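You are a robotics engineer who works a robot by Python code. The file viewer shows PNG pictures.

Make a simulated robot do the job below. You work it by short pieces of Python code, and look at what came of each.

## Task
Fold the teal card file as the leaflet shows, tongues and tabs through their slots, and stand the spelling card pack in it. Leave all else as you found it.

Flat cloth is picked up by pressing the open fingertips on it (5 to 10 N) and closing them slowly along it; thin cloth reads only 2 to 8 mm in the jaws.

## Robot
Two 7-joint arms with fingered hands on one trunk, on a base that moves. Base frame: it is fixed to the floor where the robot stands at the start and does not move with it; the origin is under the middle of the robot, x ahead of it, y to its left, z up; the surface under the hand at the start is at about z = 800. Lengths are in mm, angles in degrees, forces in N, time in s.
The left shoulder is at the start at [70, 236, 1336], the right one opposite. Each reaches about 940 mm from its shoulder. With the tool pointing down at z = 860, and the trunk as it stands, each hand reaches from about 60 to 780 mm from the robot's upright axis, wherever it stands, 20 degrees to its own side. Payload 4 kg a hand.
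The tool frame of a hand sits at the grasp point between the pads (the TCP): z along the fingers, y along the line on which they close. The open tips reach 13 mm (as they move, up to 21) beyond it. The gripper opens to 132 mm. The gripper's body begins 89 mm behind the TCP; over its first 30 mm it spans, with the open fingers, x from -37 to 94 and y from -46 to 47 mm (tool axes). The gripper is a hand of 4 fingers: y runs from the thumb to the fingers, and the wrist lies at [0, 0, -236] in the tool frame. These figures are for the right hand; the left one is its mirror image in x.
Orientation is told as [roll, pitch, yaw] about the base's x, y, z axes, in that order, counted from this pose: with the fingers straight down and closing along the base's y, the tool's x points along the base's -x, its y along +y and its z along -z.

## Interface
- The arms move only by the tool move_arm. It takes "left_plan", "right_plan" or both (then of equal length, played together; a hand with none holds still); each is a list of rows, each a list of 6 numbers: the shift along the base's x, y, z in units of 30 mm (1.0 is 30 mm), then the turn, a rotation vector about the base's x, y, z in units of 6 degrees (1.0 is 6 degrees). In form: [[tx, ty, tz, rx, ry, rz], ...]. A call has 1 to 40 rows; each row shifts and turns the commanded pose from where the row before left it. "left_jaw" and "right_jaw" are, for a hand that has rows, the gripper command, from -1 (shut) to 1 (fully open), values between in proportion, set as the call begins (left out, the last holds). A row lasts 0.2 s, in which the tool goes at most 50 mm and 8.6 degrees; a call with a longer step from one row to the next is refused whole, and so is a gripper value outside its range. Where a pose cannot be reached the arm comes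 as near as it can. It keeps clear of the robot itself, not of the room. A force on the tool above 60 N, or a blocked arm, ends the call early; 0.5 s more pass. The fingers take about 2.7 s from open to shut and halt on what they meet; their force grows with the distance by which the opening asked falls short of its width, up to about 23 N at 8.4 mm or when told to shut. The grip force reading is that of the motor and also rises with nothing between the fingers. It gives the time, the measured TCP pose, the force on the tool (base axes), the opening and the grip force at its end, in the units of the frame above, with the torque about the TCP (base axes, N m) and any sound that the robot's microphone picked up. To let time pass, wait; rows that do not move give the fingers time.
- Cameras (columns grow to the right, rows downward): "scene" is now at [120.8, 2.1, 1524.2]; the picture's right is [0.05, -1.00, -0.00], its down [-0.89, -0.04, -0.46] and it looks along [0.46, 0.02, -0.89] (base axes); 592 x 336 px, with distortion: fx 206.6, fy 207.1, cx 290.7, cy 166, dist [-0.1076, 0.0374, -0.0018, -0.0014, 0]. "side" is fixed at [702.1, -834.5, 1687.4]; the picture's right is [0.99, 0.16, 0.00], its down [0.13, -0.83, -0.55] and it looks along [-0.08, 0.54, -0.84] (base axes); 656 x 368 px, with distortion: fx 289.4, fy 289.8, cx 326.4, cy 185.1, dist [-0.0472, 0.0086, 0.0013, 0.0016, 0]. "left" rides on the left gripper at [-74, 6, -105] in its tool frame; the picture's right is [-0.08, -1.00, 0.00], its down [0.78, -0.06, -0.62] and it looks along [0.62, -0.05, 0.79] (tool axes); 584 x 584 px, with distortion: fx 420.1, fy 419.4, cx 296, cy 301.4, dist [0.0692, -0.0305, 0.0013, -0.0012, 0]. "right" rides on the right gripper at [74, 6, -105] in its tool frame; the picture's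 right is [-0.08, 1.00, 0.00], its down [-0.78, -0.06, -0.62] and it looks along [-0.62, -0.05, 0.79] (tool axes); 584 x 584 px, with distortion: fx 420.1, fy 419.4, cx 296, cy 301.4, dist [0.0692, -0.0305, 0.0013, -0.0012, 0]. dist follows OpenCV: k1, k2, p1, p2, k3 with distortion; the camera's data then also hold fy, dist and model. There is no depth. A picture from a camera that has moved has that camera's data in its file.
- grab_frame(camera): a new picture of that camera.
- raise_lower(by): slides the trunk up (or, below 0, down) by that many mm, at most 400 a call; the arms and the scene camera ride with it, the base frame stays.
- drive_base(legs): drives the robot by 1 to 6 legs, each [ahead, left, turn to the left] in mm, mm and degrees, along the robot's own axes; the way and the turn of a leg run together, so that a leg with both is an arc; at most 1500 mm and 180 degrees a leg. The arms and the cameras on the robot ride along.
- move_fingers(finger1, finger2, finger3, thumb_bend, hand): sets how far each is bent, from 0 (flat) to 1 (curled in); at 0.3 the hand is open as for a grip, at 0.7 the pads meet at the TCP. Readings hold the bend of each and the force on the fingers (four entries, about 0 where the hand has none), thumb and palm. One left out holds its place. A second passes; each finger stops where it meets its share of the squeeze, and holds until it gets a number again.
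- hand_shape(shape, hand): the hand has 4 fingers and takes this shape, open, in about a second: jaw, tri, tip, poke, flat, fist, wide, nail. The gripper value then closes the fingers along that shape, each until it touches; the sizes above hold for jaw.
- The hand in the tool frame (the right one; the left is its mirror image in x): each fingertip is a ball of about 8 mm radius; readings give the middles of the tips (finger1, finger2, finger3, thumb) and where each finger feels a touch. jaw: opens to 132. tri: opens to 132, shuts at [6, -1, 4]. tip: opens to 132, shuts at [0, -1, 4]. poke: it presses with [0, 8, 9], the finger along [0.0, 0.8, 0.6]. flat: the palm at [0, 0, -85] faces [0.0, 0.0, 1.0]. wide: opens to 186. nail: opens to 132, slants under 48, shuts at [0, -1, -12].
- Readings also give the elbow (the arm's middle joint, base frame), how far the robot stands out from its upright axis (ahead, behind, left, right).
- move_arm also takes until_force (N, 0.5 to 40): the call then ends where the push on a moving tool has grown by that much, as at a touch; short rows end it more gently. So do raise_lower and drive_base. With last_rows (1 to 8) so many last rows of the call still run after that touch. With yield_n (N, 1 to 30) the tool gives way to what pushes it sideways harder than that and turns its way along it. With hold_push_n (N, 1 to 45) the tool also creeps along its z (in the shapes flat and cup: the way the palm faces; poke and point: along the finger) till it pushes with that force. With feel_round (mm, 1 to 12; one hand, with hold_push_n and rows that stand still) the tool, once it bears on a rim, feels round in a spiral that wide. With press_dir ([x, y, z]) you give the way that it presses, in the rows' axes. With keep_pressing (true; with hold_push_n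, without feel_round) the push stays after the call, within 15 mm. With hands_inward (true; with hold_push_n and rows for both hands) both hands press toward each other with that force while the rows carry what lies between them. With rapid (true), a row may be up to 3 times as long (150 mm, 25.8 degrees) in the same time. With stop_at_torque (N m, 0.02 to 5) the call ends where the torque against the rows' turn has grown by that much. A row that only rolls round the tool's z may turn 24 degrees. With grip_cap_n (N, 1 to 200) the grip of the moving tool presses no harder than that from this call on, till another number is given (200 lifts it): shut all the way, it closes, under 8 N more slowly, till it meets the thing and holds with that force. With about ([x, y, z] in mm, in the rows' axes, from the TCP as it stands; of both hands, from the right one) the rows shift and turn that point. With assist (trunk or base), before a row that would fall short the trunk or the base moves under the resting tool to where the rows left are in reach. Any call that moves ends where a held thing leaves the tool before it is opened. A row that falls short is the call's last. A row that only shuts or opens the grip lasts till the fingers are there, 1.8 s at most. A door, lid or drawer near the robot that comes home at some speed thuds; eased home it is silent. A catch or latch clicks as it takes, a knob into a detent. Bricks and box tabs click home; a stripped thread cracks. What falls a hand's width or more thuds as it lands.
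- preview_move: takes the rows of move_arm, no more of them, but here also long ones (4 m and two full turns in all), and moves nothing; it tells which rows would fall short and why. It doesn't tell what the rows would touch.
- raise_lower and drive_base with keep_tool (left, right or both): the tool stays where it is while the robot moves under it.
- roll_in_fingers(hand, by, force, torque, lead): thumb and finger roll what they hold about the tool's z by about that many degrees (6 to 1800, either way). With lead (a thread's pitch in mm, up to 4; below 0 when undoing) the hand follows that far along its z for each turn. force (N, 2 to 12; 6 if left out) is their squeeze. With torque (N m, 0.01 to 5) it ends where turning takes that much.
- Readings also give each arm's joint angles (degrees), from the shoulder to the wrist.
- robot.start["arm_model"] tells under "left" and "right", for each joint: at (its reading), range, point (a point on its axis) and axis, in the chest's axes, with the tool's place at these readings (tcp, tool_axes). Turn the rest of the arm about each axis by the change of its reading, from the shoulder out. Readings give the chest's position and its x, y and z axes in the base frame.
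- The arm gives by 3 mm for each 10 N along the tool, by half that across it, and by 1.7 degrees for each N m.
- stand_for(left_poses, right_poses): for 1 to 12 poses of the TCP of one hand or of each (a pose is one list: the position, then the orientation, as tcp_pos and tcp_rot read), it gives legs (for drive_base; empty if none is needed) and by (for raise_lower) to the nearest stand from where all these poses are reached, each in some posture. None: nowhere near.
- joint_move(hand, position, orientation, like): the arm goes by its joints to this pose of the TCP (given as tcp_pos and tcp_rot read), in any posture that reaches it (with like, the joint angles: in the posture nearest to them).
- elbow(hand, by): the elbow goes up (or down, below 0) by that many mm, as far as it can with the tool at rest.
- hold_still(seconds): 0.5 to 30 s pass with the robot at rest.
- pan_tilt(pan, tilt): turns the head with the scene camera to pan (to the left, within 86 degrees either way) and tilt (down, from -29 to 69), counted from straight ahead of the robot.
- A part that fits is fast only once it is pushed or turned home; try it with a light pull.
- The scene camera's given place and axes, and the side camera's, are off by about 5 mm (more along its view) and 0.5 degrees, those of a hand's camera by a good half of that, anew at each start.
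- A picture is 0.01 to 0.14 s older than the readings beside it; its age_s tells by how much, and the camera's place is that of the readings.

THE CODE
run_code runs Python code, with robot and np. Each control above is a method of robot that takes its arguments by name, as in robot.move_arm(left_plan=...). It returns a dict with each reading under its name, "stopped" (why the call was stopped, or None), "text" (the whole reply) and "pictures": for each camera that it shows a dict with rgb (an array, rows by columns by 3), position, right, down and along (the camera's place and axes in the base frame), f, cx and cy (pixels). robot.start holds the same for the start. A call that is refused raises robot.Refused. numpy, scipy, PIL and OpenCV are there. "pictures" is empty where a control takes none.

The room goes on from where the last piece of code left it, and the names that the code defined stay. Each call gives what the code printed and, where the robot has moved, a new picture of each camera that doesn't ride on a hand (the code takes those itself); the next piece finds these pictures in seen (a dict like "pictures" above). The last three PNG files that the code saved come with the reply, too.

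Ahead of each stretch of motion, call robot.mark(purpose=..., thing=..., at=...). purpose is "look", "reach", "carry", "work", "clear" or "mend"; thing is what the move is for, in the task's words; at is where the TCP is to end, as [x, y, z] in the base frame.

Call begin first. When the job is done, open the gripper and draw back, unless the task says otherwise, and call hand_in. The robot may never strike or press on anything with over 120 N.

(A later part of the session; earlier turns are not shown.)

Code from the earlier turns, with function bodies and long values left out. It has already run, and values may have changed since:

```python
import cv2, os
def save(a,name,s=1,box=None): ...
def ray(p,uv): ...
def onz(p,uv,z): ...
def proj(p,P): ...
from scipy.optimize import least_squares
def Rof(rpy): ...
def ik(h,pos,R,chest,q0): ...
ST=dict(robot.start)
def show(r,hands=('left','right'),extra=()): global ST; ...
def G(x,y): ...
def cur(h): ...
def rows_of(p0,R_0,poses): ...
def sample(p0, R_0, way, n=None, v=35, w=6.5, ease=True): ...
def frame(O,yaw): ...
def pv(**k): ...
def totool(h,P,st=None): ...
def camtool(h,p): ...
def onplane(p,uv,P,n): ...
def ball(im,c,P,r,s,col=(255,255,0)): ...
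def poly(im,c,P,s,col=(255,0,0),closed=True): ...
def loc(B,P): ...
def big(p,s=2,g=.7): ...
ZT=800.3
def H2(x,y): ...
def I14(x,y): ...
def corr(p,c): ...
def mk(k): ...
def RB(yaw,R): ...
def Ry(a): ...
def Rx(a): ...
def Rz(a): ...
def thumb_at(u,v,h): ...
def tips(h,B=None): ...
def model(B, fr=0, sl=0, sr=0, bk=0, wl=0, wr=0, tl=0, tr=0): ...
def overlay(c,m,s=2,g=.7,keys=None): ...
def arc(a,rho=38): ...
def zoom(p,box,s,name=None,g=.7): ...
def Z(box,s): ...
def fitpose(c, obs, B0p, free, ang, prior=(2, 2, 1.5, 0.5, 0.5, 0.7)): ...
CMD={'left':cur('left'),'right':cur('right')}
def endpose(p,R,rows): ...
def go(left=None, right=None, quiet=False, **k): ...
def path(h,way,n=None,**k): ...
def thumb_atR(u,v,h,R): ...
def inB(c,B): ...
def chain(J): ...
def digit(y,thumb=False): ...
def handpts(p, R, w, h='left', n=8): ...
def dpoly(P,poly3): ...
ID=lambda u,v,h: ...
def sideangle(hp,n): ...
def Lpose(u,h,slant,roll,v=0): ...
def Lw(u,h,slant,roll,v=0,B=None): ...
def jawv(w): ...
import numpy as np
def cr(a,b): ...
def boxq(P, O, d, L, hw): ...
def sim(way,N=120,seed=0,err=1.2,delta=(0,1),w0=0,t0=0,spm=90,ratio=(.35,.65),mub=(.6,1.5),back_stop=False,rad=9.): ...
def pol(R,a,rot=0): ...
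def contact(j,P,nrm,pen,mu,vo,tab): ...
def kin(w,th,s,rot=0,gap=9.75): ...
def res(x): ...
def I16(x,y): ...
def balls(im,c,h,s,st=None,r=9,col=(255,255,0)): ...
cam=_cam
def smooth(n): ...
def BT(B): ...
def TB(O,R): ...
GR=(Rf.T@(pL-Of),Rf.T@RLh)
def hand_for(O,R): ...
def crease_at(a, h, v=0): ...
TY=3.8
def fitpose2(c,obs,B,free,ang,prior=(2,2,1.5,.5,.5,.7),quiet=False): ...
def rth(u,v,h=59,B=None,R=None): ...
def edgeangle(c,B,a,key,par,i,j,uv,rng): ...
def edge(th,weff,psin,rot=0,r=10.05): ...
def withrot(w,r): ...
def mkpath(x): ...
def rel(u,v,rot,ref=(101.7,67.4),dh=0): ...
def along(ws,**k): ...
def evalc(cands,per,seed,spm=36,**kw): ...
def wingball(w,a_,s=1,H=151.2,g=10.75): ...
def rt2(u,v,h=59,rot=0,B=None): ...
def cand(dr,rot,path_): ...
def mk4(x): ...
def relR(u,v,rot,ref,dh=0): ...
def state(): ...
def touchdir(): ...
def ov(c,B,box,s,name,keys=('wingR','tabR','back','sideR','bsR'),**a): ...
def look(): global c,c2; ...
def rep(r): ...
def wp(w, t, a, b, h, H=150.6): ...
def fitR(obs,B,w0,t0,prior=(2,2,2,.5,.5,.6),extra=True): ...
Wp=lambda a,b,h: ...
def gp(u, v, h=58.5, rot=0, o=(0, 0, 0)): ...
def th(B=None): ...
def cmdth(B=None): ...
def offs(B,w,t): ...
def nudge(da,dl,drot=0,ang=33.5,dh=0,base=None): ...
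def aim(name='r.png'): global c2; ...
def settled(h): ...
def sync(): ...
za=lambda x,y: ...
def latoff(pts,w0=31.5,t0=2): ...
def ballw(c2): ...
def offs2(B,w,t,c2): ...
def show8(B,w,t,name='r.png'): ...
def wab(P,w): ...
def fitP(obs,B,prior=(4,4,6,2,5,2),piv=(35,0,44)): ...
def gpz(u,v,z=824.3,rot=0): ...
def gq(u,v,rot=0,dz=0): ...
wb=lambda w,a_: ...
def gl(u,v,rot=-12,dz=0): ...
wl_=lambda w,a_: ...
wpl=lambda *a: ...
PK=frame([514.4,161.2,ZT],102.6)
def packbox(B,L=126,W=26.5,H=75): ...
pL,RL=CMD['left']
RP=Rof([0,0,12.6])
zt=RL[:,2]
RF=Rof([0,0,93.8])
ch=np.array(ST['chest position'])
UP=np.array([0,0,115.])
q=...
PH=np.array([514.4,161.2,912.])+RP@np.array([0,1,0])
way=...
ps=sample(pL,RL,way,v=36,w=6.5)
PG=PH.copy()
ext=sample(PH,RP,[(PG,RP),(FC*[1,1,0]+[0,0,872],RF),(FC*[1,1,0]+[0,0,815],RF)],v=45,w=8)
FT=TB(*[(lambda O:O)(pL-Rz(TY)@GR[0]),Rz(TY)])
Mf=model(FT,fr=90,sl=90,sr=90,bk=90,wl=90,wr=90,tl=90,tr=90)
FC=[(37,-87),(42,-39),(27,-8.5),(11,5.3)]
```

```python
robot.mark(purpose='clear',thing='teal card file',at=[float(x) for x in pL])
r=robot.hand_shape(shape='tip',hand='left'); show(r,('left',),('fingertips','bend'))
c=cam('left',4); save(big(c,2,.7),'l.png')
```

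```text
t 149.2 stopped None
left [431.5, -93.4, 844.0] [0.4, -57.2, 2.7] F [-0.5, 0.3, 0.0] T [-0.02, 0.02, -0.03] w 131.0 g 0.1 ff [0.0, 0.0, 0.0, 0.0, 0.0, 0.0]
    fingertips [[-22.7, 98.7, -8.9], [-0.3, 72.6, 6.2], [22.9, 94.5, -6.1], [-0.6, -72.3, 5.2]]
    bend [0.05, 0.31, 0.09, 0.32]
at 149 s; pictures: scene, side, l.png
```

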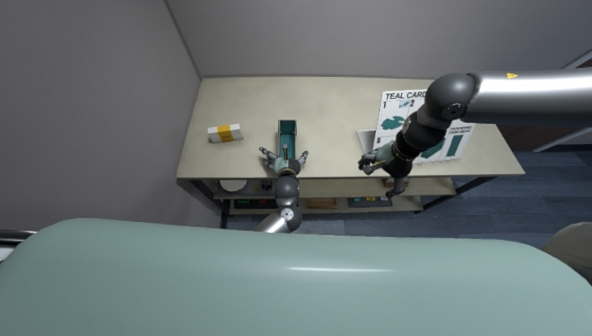

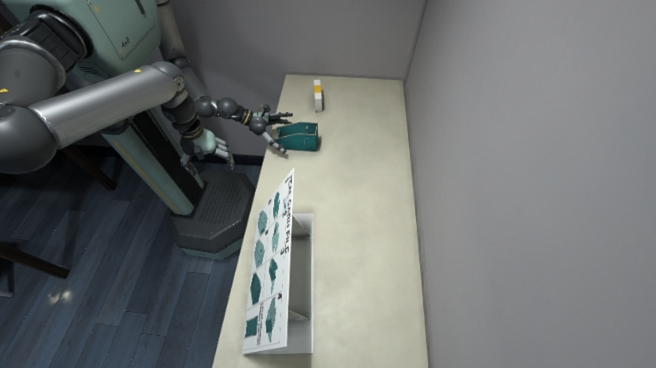

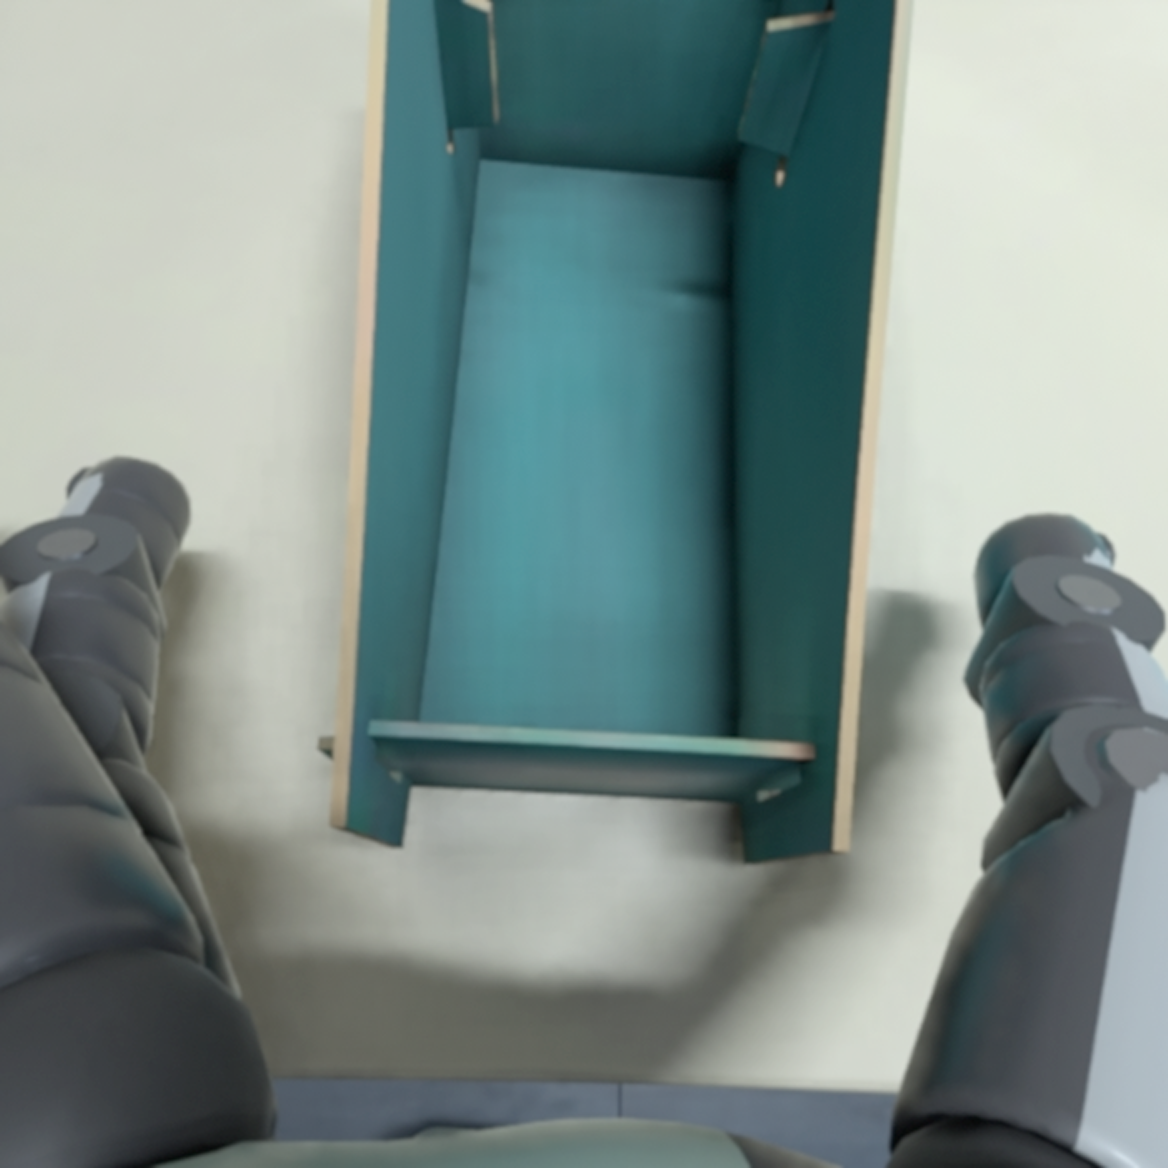

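```python
oF=[((108,-31.2,43.1),H2(780,187),c),((149.5,30.9,2.2),H2(481,160),c),((108,31.2,43.1),H2(450,154),c),((-12.6,32.4,57.1),H2(339,826),c),((-12.6,-32.4,57.1),H2(841,851),c),((0,30.4,51.6),H2(370,728),c),((0,-30.4,51.6),H2(814,750),c),((-12.6,31,5.1),H2(402,847),c),((-12.6,-31,5.1),H2(747,863),c)]
FT1=fitP(oF,FT,prior=(4,4,1.5,.4,.4,2)); print(FT1(0,0,0),FT1(150,0,0)); cF=c
CMD['left']=(np.array([431.6,-93.9,843.6]),RL)
ps=sample(*CMD['left'],way,v=36,w=6.5)
robot.mark(purpose='reach',thing='spelling card pack',at=[float(x) for x in PH])
r=go(left=ps,left_jaw=1.,quiet=True); print(ST['left_tcp_pos'],ST['left_tcp_rot'],ST['left_fingertips'],ST['left_gripper_width'],ST['left_shape'],ST['left_joint angles'])
c=cam('left',10); im=overlay(c,packbox(PK),2,.8); balls(im,c,'left',2,r=8.5); save(im,'l.png')
```

```text
d [ 1.5  0.4  0.1  0.6 -0.4 -0.5] res [1.4 0.5 1.4 4.  3.9 1.3 2.7 0.9 3. ]
[402.7 -97.6 799.6] [552.5 -89.  800.6]
t 154.5 stopped None
  + left joints allow a turn about the tool's z of [300.0, -100.0]
[514.0, 163.8, 911.6] [0.0, 0.1, 12.3] [[-22.7, 101.0, -10.9], [-0.4, 73.6, 5.8], [22.4, 103.6, -12.4], [-0.1, -75.9, 3.7]] 131.3 tip [29.9, 11.5, -13.4, 81.9, 41.8, -115.2, 69.6]
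at 154 s; pictures: scene, side, l.png
```

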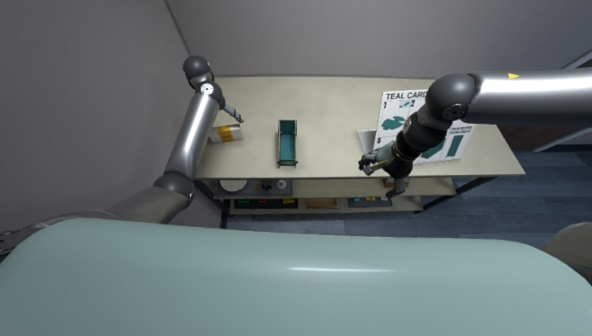

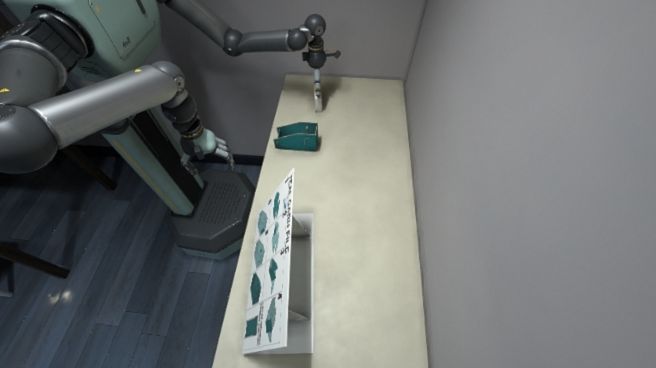

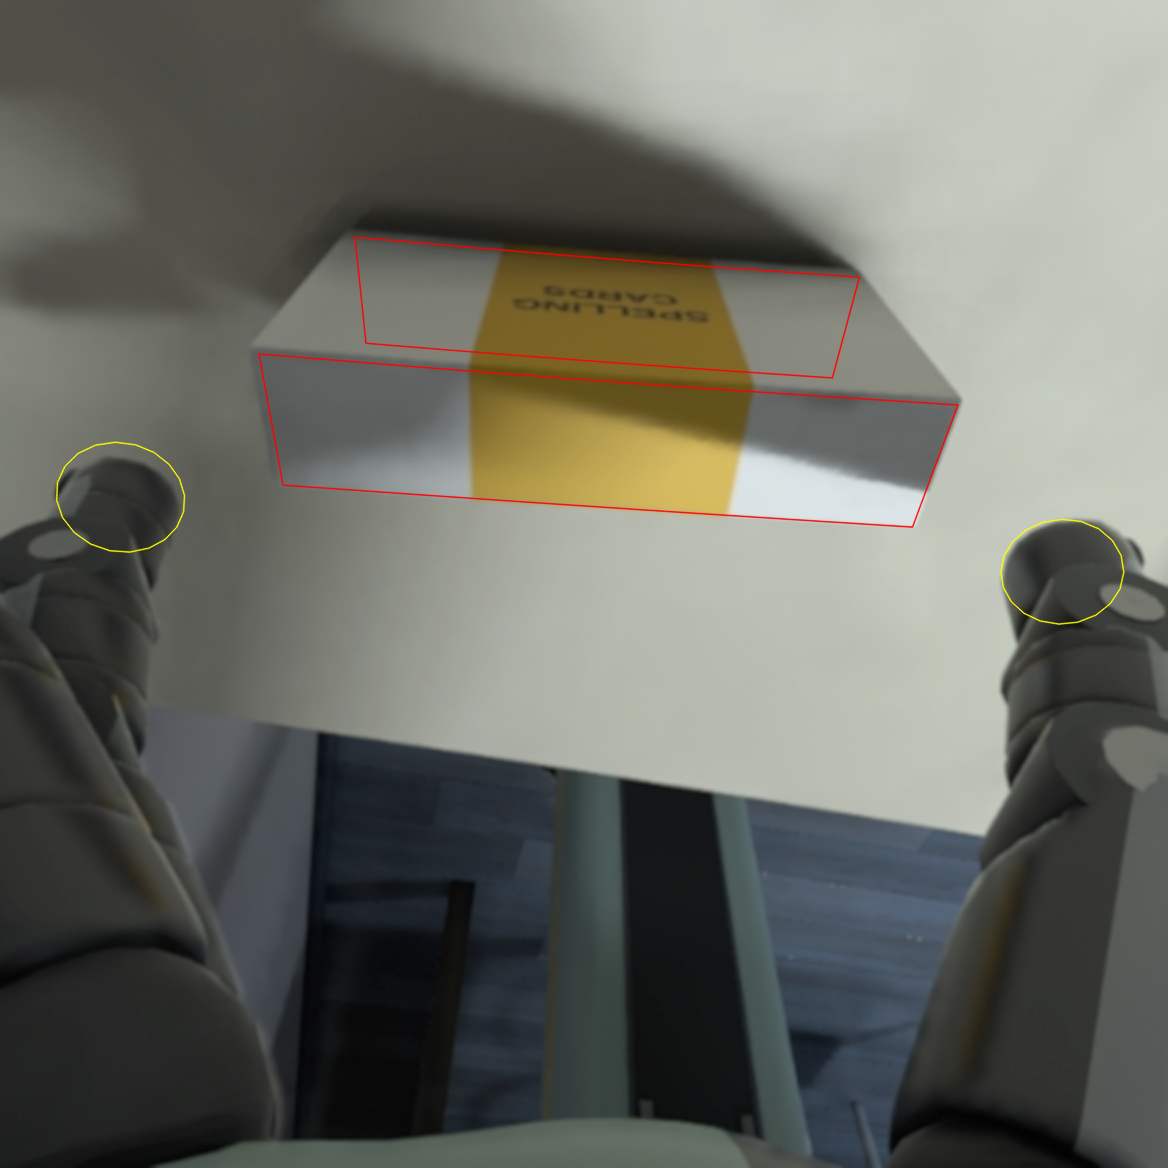

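```python
c=cam('left',20); cP=c
boxes=[(110,100,200,190),(400,115,490,205),(115,200,205,290),(400,215,490,305)]
t_=[cv2.normalize(zoom(c,b,6,None,1.),None,0,255,cv2.NORM_MINMAX) for b in boxes]
save(np.vstack([np.hstack(t_[:2]),np.hstack(t_[2:])]),'p.png')
save(np.hstack([zoom(c,(0,210,120,340),6,None,.6),zoom(c,(464,230,584,360),6,None,.6)]),'t.png')
```

```text
at 154 s; pictures: p.png, t.png
```

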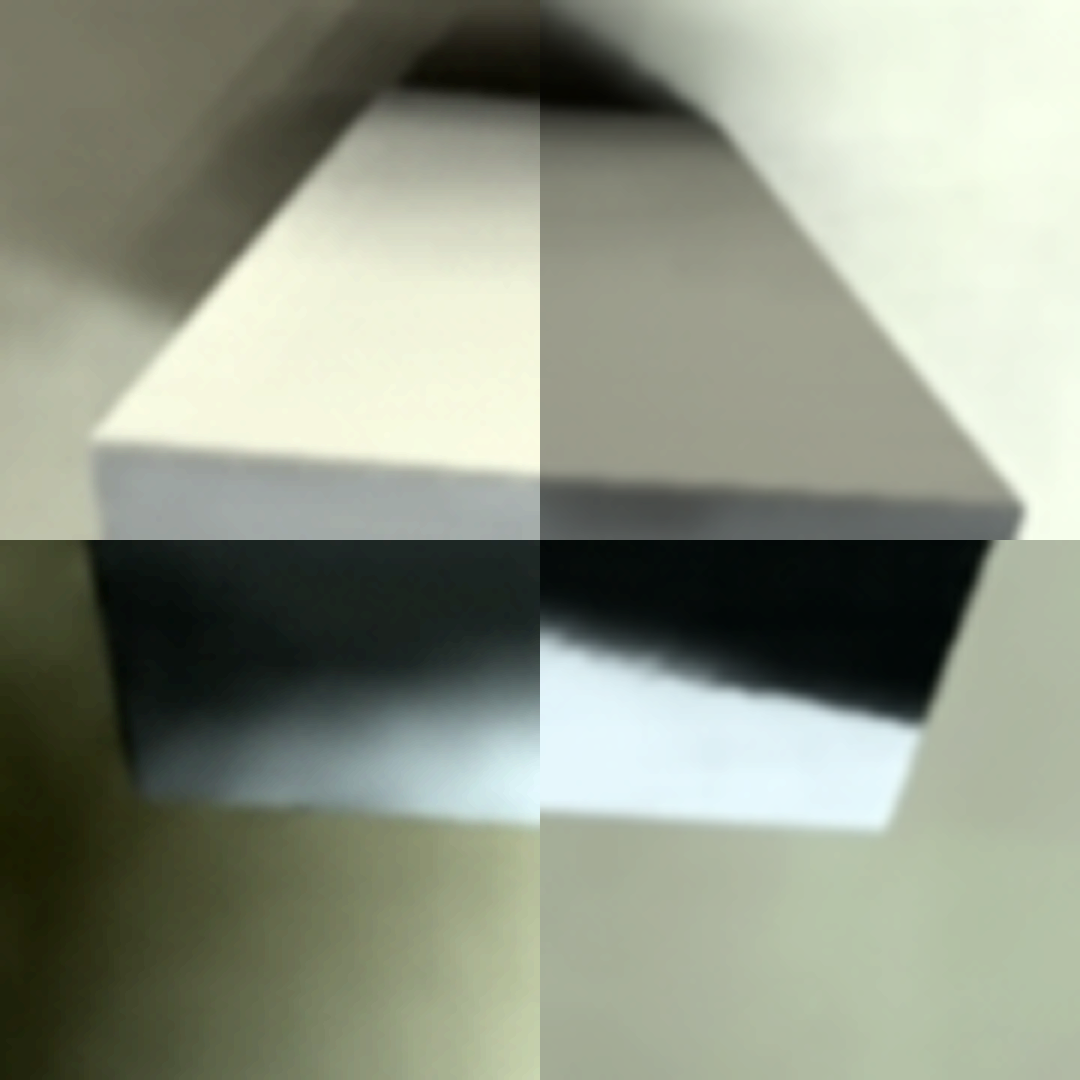

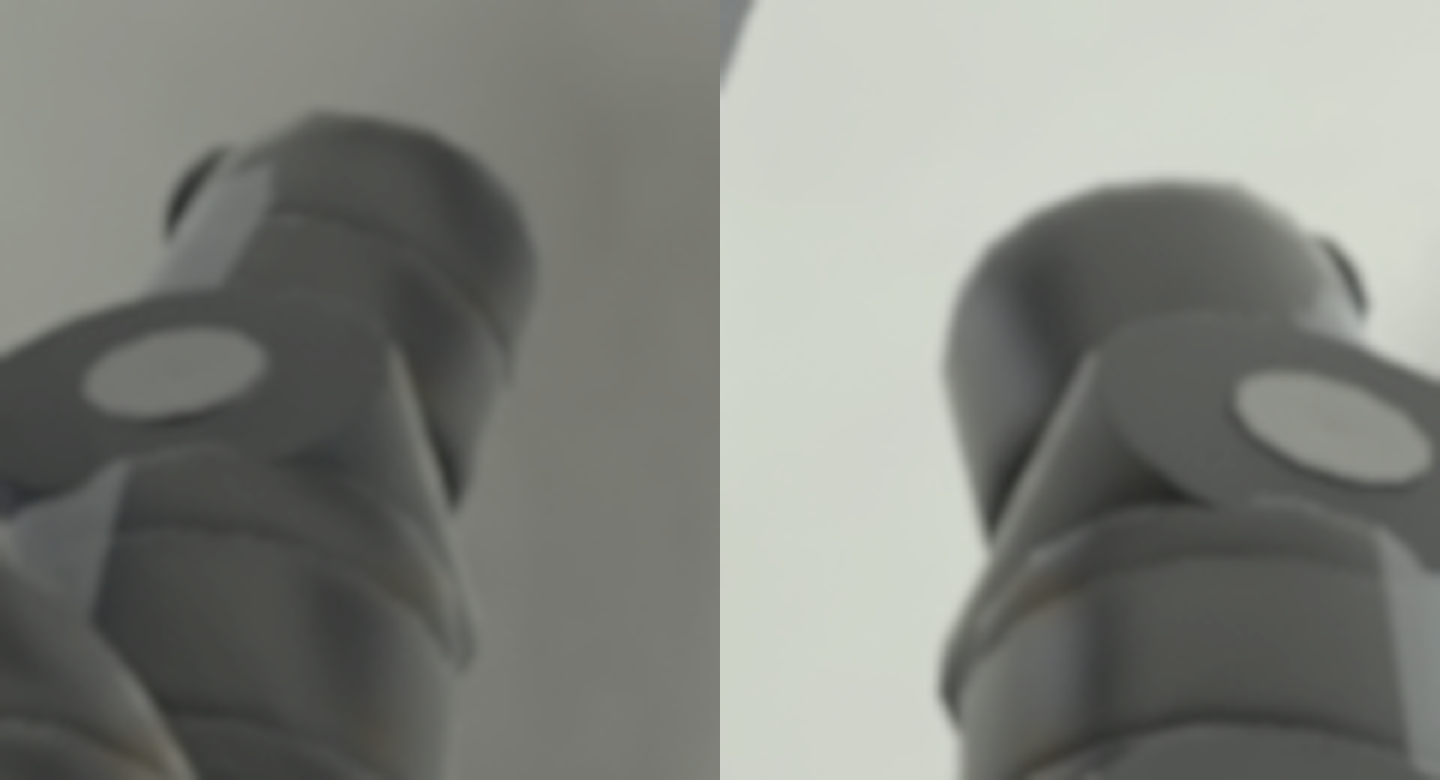

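```python
z0,z1,z2,z3=[Z(b,6) for b in boxes]
pts=[((1,-1,0),z0(390,88)),((1,-1,1),z0(88,440)),((-1,-1,0),z1(712-540,116)),((-1,-1,1),z1(1029-540,510)),((1,1,1),z2(137,797-540)),((-1,1,1),z3(886-540,832-540))]
def fpk(x,cc=cP):
    B=frame([x[0],x[1],ZT],x[2]); return np.ravel([proj(cc,B(a*x[3]/2,b*x[4]/2,h*x[5]))[0]-uv for (a,b,h),uv in pts])
s=least_squares(fpk,[514,161,102.6,126,26.5,75]); print(s.x,s.fun); XP=s.x
tcp,Rt=cur('left'); ps_,Rs_=settled('left'); print(tcp,ps_,CMD['left'][0], cP['position'])
print('pack in tool (reading)',(np.array([XP[0],XP[1],ZT+XP[5]])-tcp)@Rt,'(camera)',(np.array([XP[0],XP[1],ZT+XP[5]])-ps_)@Rs_)
ct=dict(cP); ct['position']=(cP['position']-ps_)@Rs_
for k in ('right','down','along'): ct[k]=cP[k]@Rs_
zt_=Z((464-120,230),6); zf_=Z((0,210),6)
def onx(uv,x): d=ray(ct,[uv])[0]; return ct['position']+d*(x-ct['position'][0])/d[0]
print('thumb pad',onx(zt_(944,370),0),'nail',onx(zt_(1368,305),0),'DIP hub',onx(zt_(1333,426),-10),'top',onx(zt_(1170,180),-6))
print('finger pad',onx(zf_(537,270),0),'nail',onx(zf_(165,215),0),'DIP hub',onx(zf_(175,372),-9.5))
```

```text
[515.8 162.1 102.6 126.1  27.3  77.1] [ 0.6 -0.4 -0.2  0.6  0.9  0.1 -0.3 -0.3 -0.2 -0.2 -0.4  0.1]
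[514.  163.8 911.6] [513.9 163.7 912. ] [514.2 162.2 912. ] [ 586.1  184.9 1020.8]
pack in tool (reading) [-1.4 -2.  34.2] (camera) [-1.5 -1.8 34.5]
thumb pad [  0.  -65.    0.1] nail [  0.  -92.1   9.3] DIP hub [-10.  -72.2 -16.8] top [ -6.  -79.3  11.1]
finger pad [ 0.  64.8  4.5] nail [ 0.  84.3  7.1] DIP hub [ -9.5  68.  -19.6]
at 154 s; pictures: none, as the robot has not moved
```

```python
p,R=CMD['left']; PG=p+R@np.array([-1.4,-1.6,0]); PG[2]=873.6
ps=[(np.r_[PG[:2],z],R) for z in (906,896,887,880.5,876,873.6)]
robot.mark(purpose='reach',thing='spelling card pack',at=[float(x) for x in PG])
r=go(left=ps,until_force=5,quiet=True); print(r['stopped'],ST['left_tcp_pos'],ST['left_contact_force'],ST['left_finger forces'],ST['left_fingertips'])
if not r['stopped']:
    r=go(left=[CMD['left']]*3,left_jaw=jawv(112),grip_cap_n=14,quiet=True); print(r['stopped'],ST['left_tcp_pos'],ST['left_contact_force'],ST['left_gripper_width'],ST['left_grip_force'],ST['left_finger forces'],ST['left_fingertips'])
c=cam('left',6); save(big(c,2,.7),'l.png')
```

```text
t 156.5 stopped None
  + left joints allow a turn about the tool's z of [320.0, -130.0]
None [514.7, 164.0, 872.8] [0.6, -0.5, 0.0] [0.1, 0.1, 0.0, 0.0, 0.0, 0.1] [[-22.7, 101.0, -10.9], [-0.4, 73.6, 5.8], [22.4, 103.6, -12.4], [-0.1, -75.9, 3.7]]
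t 158.2 stopped None
  + left_mean force [0.19, 0.28, 0.38]
  + left_touch [None, [0.1, 63.8, 1.5], None, [0.7, -63.6, -1.2]]
  + right_mean force [0.11, -0.19, -0.24]
  + left joints allow a turn about the tool's z of [320.0, -130.0]
None [514.6, 163.5, 873.0] [-0.1, 0.6, 0.4] 124.9 14.1 [0.0, 14.2, 0.1, 0.0, 13.2, 0.0] [[-22.7, 88.0, -0.3], [0.0, 69.2, 5.1], [22.6, 86.3, 0.5], [0.1, -70.5, 4.1]]
at 158 s; pictures: scene, side, l.png
```

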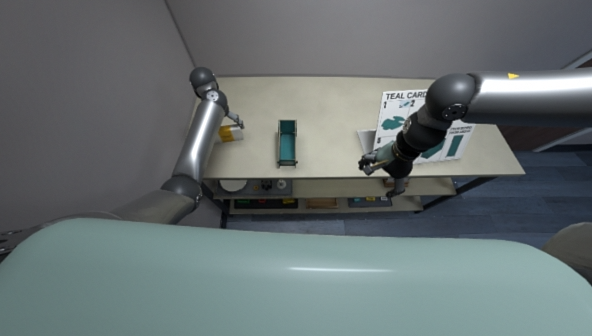

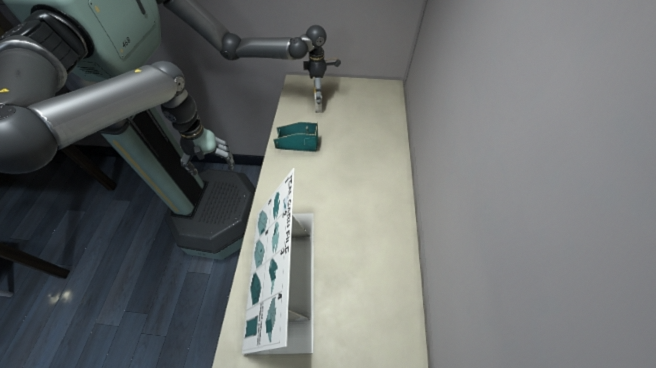

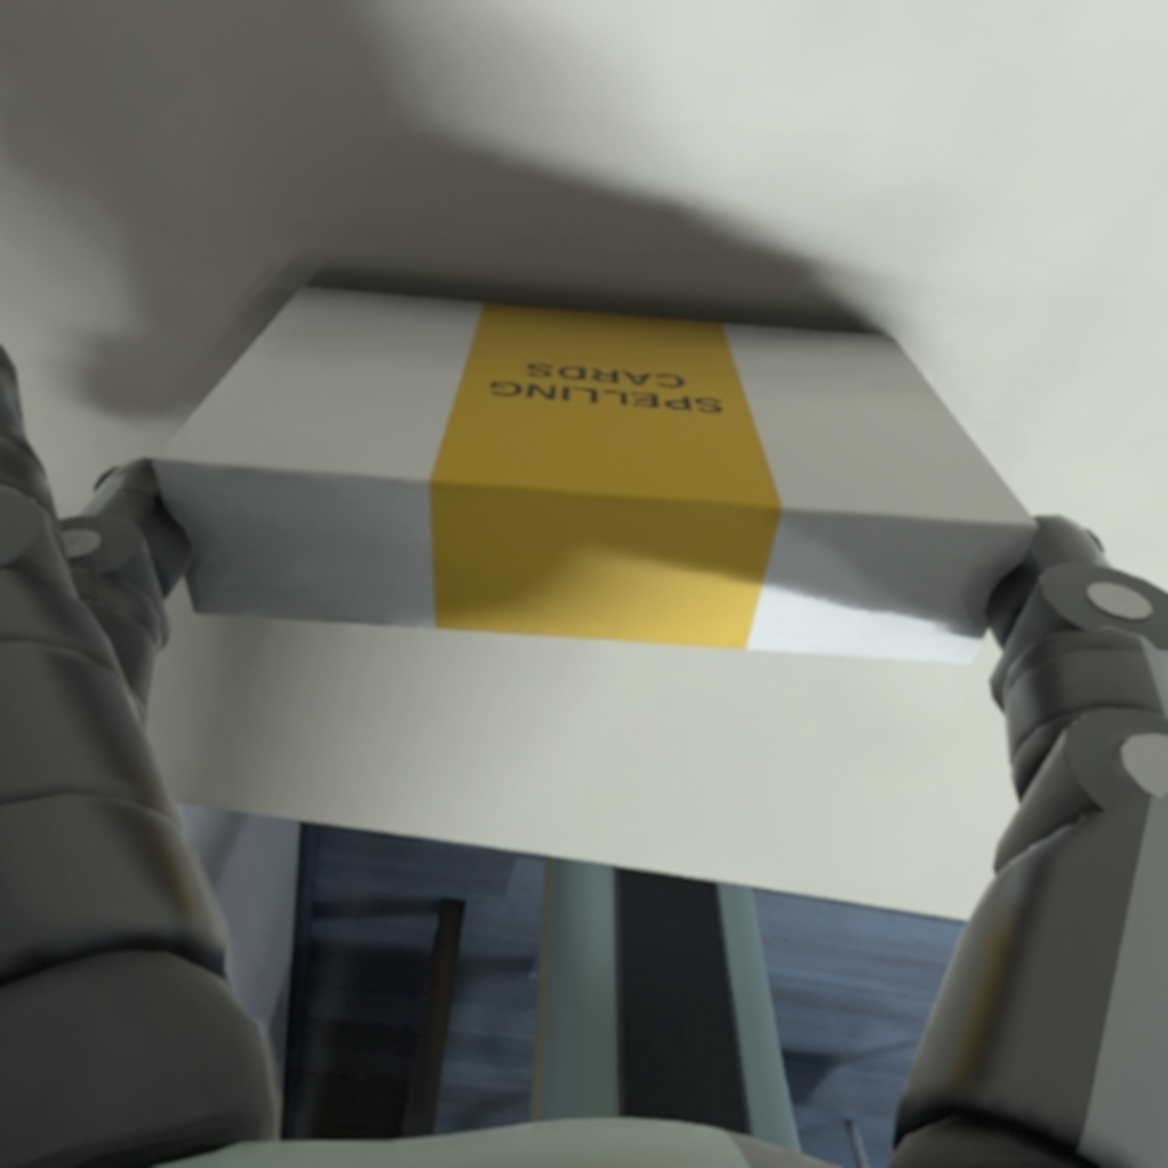

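```python
p,R=CMD['left']
robot.mark(purpose='carry',thing='spelling card pack',at=[float(p[0]),float(p[1]),float(p[2]+118)])
r=go(left=[(p+[0,0,d],R) for d in (3,8,8,8)],quiet=True); print(r['stopped'],ST['left_tcp_pos'],ST['left_contact_force'],ST['left_gripper_width'],ST['left_finger forces'],ST['left_fingertips'])
c3=cam('left',3); dif=np.abs(c3['rgb'].astype(int)-c['rgb']).astype(np.uint8)
save(np.hstack([c3['rgb'],np.clip(dif.astype(int)*3,0,255).astype(np.uint8)]),'l.png')
```

```text
t 159.2 stopped None
  + left_mean force [-0.08, 0.2, -1.77]
  + left_touch [None, [-0.3, 63.2, 1.5], None, [-0.6, -64.1, -0.9]]
  + right_mean force [0.0, -0.43, 0.24]
  + left joints allow a turn about the tool's z of [320.0, -120.0]
None [515.5, 161.3, 883.1] [-0.6, -0.3, -2.1] 125.2 [0.0, 13.8, 0.0, 0.0, 13.9, 0.0] [[-23.9, 86.8, 0.1], [-0.8, 69.1, 5.7], [22.8, 78.3, 4.7], [0.1, -70.5, 4.1]]
at 159 s; pictures: scene, side, l.png
```

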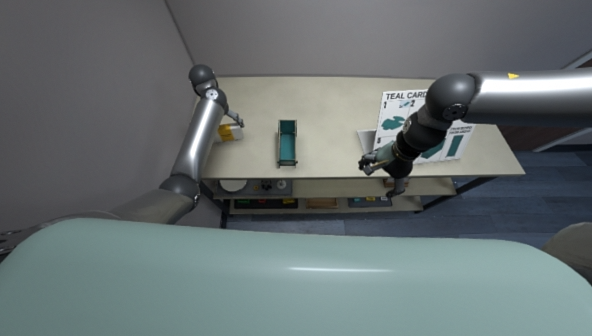

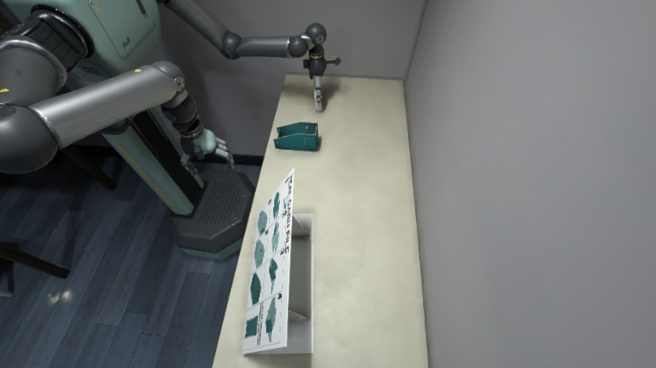

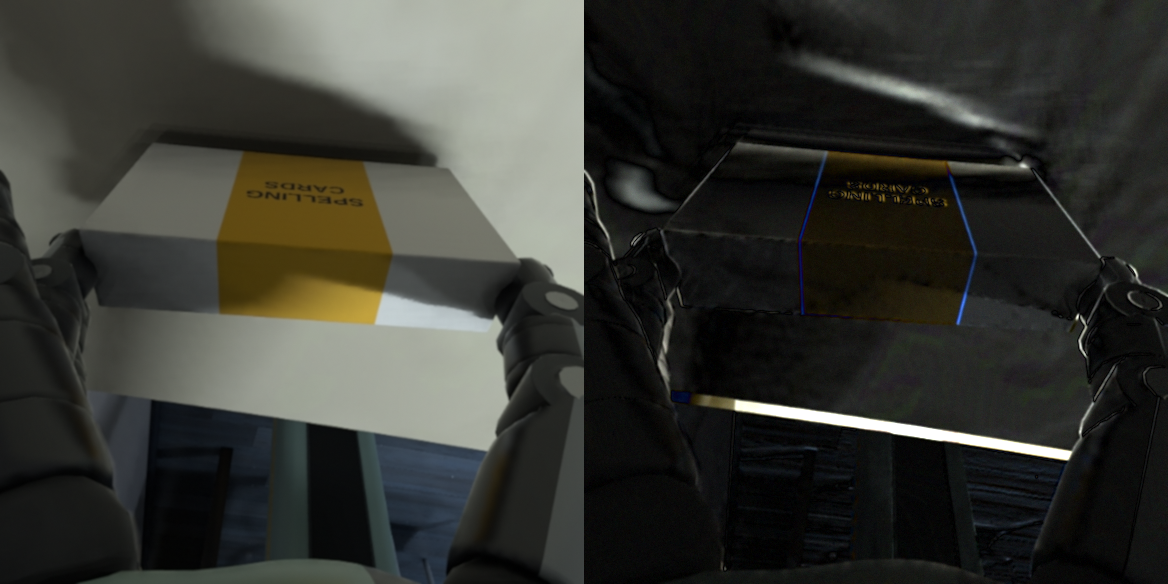

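```python
p,R=CMD['left']; YF=np.degrees(np.arctan2(*(FT1(150,0,0)-FT1(0,0,0))[[1,0]])); RF=Rof([0,0,YF+90]); PO=FT1(72.5,0,0); PO[2]=872
ps0=sample(p,R,[(PO,RF)],v=26,w=6.5); t=pv(left_plan=rows_of(p,R,ps0)); print(YF,len(ps0),t)
if t==['every row is in reach']:
    U=112.
    robot.mark(purpose='carry',thing='spelling card pack',at=[float(PO[0]),float(PO[1]),float(PO[2]+U)])
    r=robot.raise_lower(by=U); show(r,('left',),('fingertips',)); print(r['chest position'])
    for h in CMD: CMD[h]=(CMD[h][0]+[0,0,U],CMD[h][1])
    if not r['stopped'] and r['left_tcp_pos'][2]>985:
        r=go(left=[(q_+[0,0,U],R_) for q_,R_ in ps0],quiet=True); print(r['stopped'],ST['left_tcp_pos'],ST['left_tcp_rot'],ST['left_contact_force'],ST['left_finger forces'],ST['left_fingertips'],ST['left_joint angles'])
    c=cam('left',6); im=overlay(c,model(FT1,fr=90,sl=90,sr=90,bk=90,wl=90,wr=90,tl=90,tr=90),2,.7); save(im,'l.png')
```

```text
3.2601329322072017 15 ['every row is in reach']
t 161.2 stopped None
left [515.8, 161.3, 993.3] [0.1, -0.1, 12.8] F [-0.2, 0.2, -2.5] T [0.03, -0.01, 0.03] w 125.2 g 13.9 ff [0.1, 13.9, 0.0, 0.1, 14.0, 0.1]
    fingertips [[-23.9, 86.8, 0.1], [-0.8, 69.1, 5.7], [22.8, 78.3, 4.7], [0.1, -70.5, 4.1]]
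  + left_touch [None, [0.2, 63.1, 1.8], None, [0.4, -64.3, -1.5]]
[-82.9, -125.9, 1447.2]
t 165.1 stopped None
  + left_touch [None, [-0.2, 63.1, 2.3], None, [-0.1, -64.0, -0.4]]
  + left joints allow a turn about the tool's z of [170.0, -20.0]
None [474.9, -93.0, 983.8] [0.4, -0.1, 93.1] [0.3, 0.2, -2.7] [0.1, 14.0, 0.0, 0.0, 13.9, 0.1] [[-23.9, 86.8, 0.1], [-0.8, 69.1, 5.7], [22.8, 78.3, 4.7], [0.1, -70.5, 4.1]] [35.2, -4.0, -45.4, 70.3, 68.2, -113.6, 157.6]
at 165 s; pictures: scene, side, l.png
```

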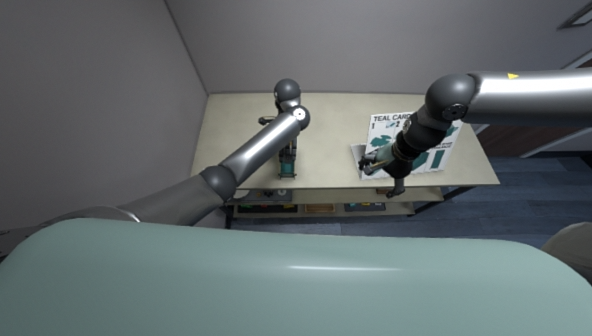

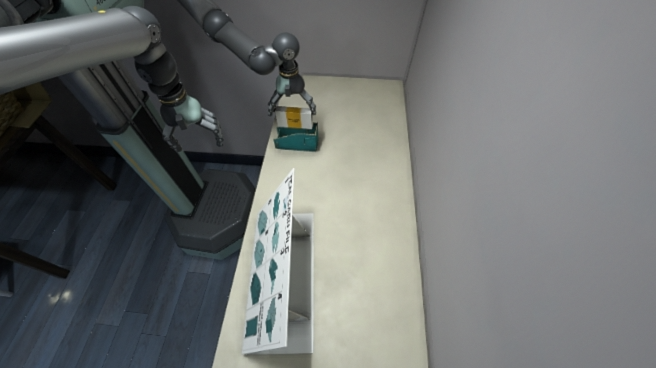

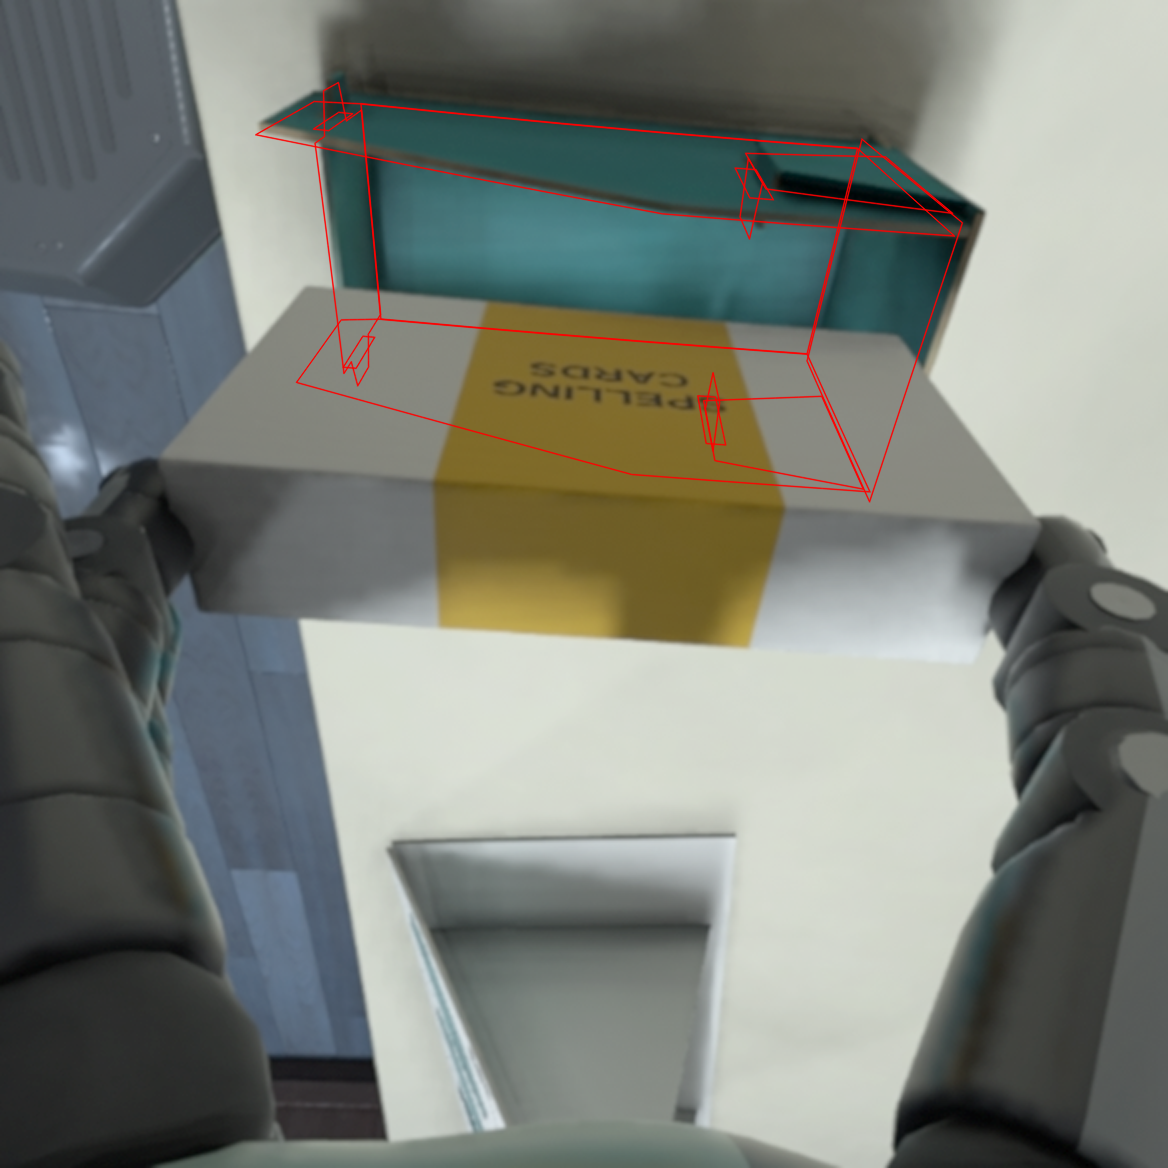

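```python
c=cam('left',14)
save(np.hstack([zoom(c,(120,20,220,160),6,None,.6),zoom(c,(400,50,500,190),6,None,.6)]),'l.png')
```

```text
at 165 s; pictures: l.png
```

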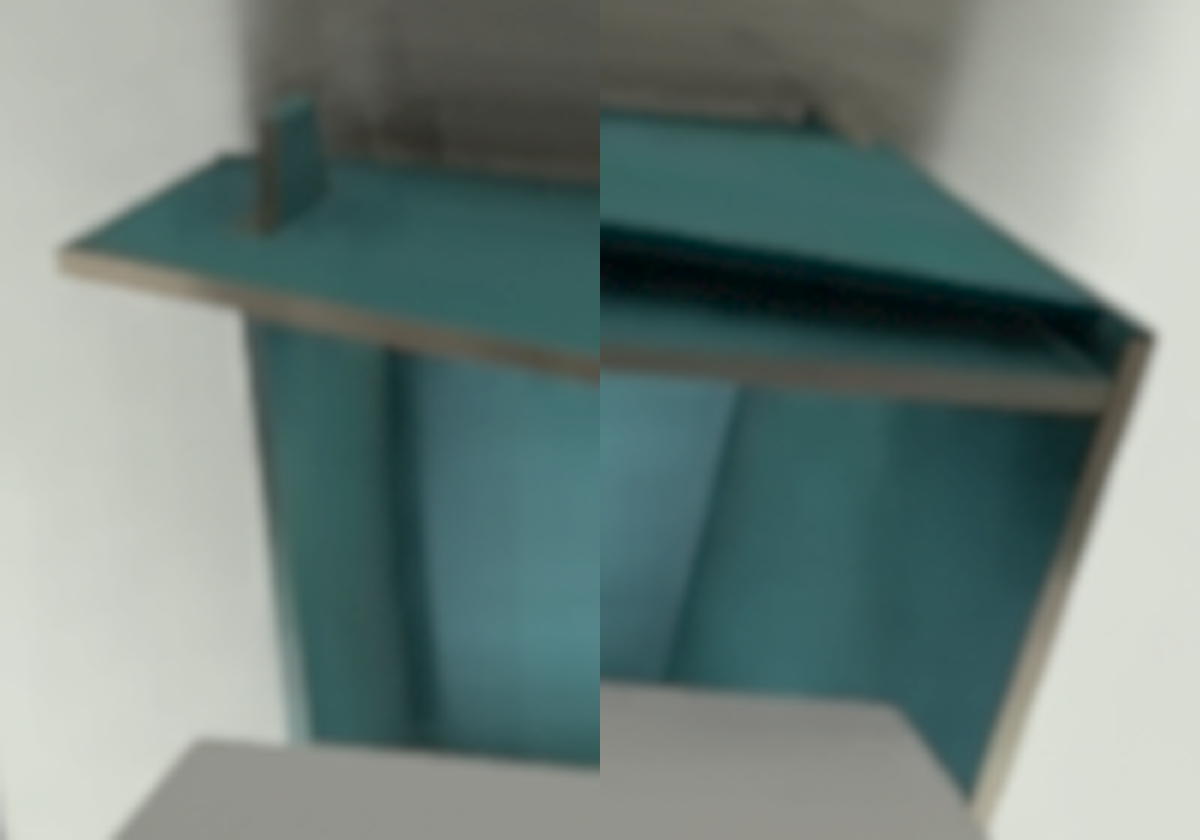

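```python
zA=Z((120,20),6); zB=Z((400-100,50),6)
oF=[((-12.6,32.5,57.1),zA(57,262),c),((-12.6,33,5.1),zA(222,155),c),((0,40,38.6),zA(268,122),c),((0,30.4,51.6),zA(252,313),c),
    ((149.5,32.7,96.1),zB(1108,396),c),((150.6,34.8,96.5),zB(1146,338),c),((150.6,34.5,1),zB(815,105),c),((86.4,32.7,96.1),H2(672,209),c)]
FT2=fitP(oF,FT1,prior=(4,4,2,.5,.5,1.5),piv=(75,0,40)); print(FT2(0,0,0),FT2(150,0,0))
def gaps(F,c,bl,br,tl,tr):
    tcp,Rt=settled('left')
    out={}
    # pack corners on the camera-side face, found on planes fixed to the hand
    n=Rt[:,0]
    def on(uv):
        d=ray(c,[uv])[0]; return c['position']+d*((tcp-13.6*n-c['position'])@n)/(d@n)
    P=np.array([on(u) for u in (bl,br,tl,tr)]); print('pack in tool',(P-tcp)@Rt); print('pack in file',loc(F,P)); print('thumb',loc(F,tcp+Rt@np.array([0,-70.5,4.1])),'tcp',loc(F,tcp),'cmd',loc(F,CMD['left'][0]),'yaw',np.degrees(np.arctan2(*(BT(F)[1].T@-Rt[:,1])[[1,0]])))
gaps(FT2,c,zA(200,739),zB(897,707),H2(157,459),H2(1040,525))
for h,nm,uv in ((51.6,'front top edge',[zA(252,313),zA(300,740)]),(96.5,'back top inner',[zB(1103,412),zB(970,810)]),(2.2,'floor front',[zA(388,350),zA(415,745)]),(2.2,'floor back',[zB(743,388),zB(668,680)])):
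    print(nm,loc(FT2,onz(c,uv,FT2(0,0,h)[2])).ravel())
```

```text
d [ 2.1  1.6  2.1  0.3  0.2 -0.1] res [0.3 1.5 2.4 3.5 0.6 4.5 0.2 1.5]
[404.6 -95.5 802.1] [554.4 -87.3 802.5]
pack in tool [[-13.6  61.5  71.3]
 [-13.6 -64.1  71.1]
 [-13.6  61.5  -3.9]
 [-13.6 -63.5  -4.4]]
pack in file [[ 10.8  14.8 111.2]
 [136.4  14.5 110.2]
 [ 11.5  15.7 186.4]
 [136.6  15.4 185.7]]
thumb [143.4   1.7 177.3] tcp [ 73.    1.9 182.1] cmd [ 71.1   1.3 181.7] yaw -0.1471927548134246
front top edge [ 0.7 29.1 51.1  0.6 -5.5 51.7]
back top inner [149.8  31.3  95.5 150.    1.8  96. ]
floor front [ -0.1  16.9   1.9  -0.8 -22.1   2.6]
floor back [150.4   8.4   1.6 150.3 -22.6   2.1]
at 165 s; pictures: none, as the robot has not moved
```

```python
p,R=CMD['left']
robot.mark(purpose='carry',thing='spelling card pack',at=[float(p[0]),float(p[1]),float(p[2]-63)])
r=robot.raise_lower(by=-63); show(r,('left',),('fingertips',))
for h in CMD: CMD[h]=(CMD[h][0]-[0,0,63],CMD[h][1])
c=cam('left',10); im=overlay(c,model(FT2,fr=90,sl=90,sr=90,bk=90,wl=90,wr=90,tl=90,tr=90),2,.7,keys=('sideL','back','front')); save(im,'l.png')
```

```text
t 166.4 stopped None
left [475.0, -92.4, 921.3] [0.4, -0.1, 93.1] F [0.1, 0.4, -2.1] T [-0.01, 0.01, 0.0] w 125.2 g 13.9 ff [0.0, 13.9, 0.0, 0.0, 13.9, 0.0]
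    fingertips [[-23.9, 86.8, 0.1], [-0.8, 69.1, 5.7], [22.8, 78.3, 4.7], [0.1, -70.5, 4.1]]
  + left_touch [None, [-0.4, 63.4, 2.3], None, [0.0, -64.0, -0.8]]
at 166 s; pictures: scene, side, l.png
```

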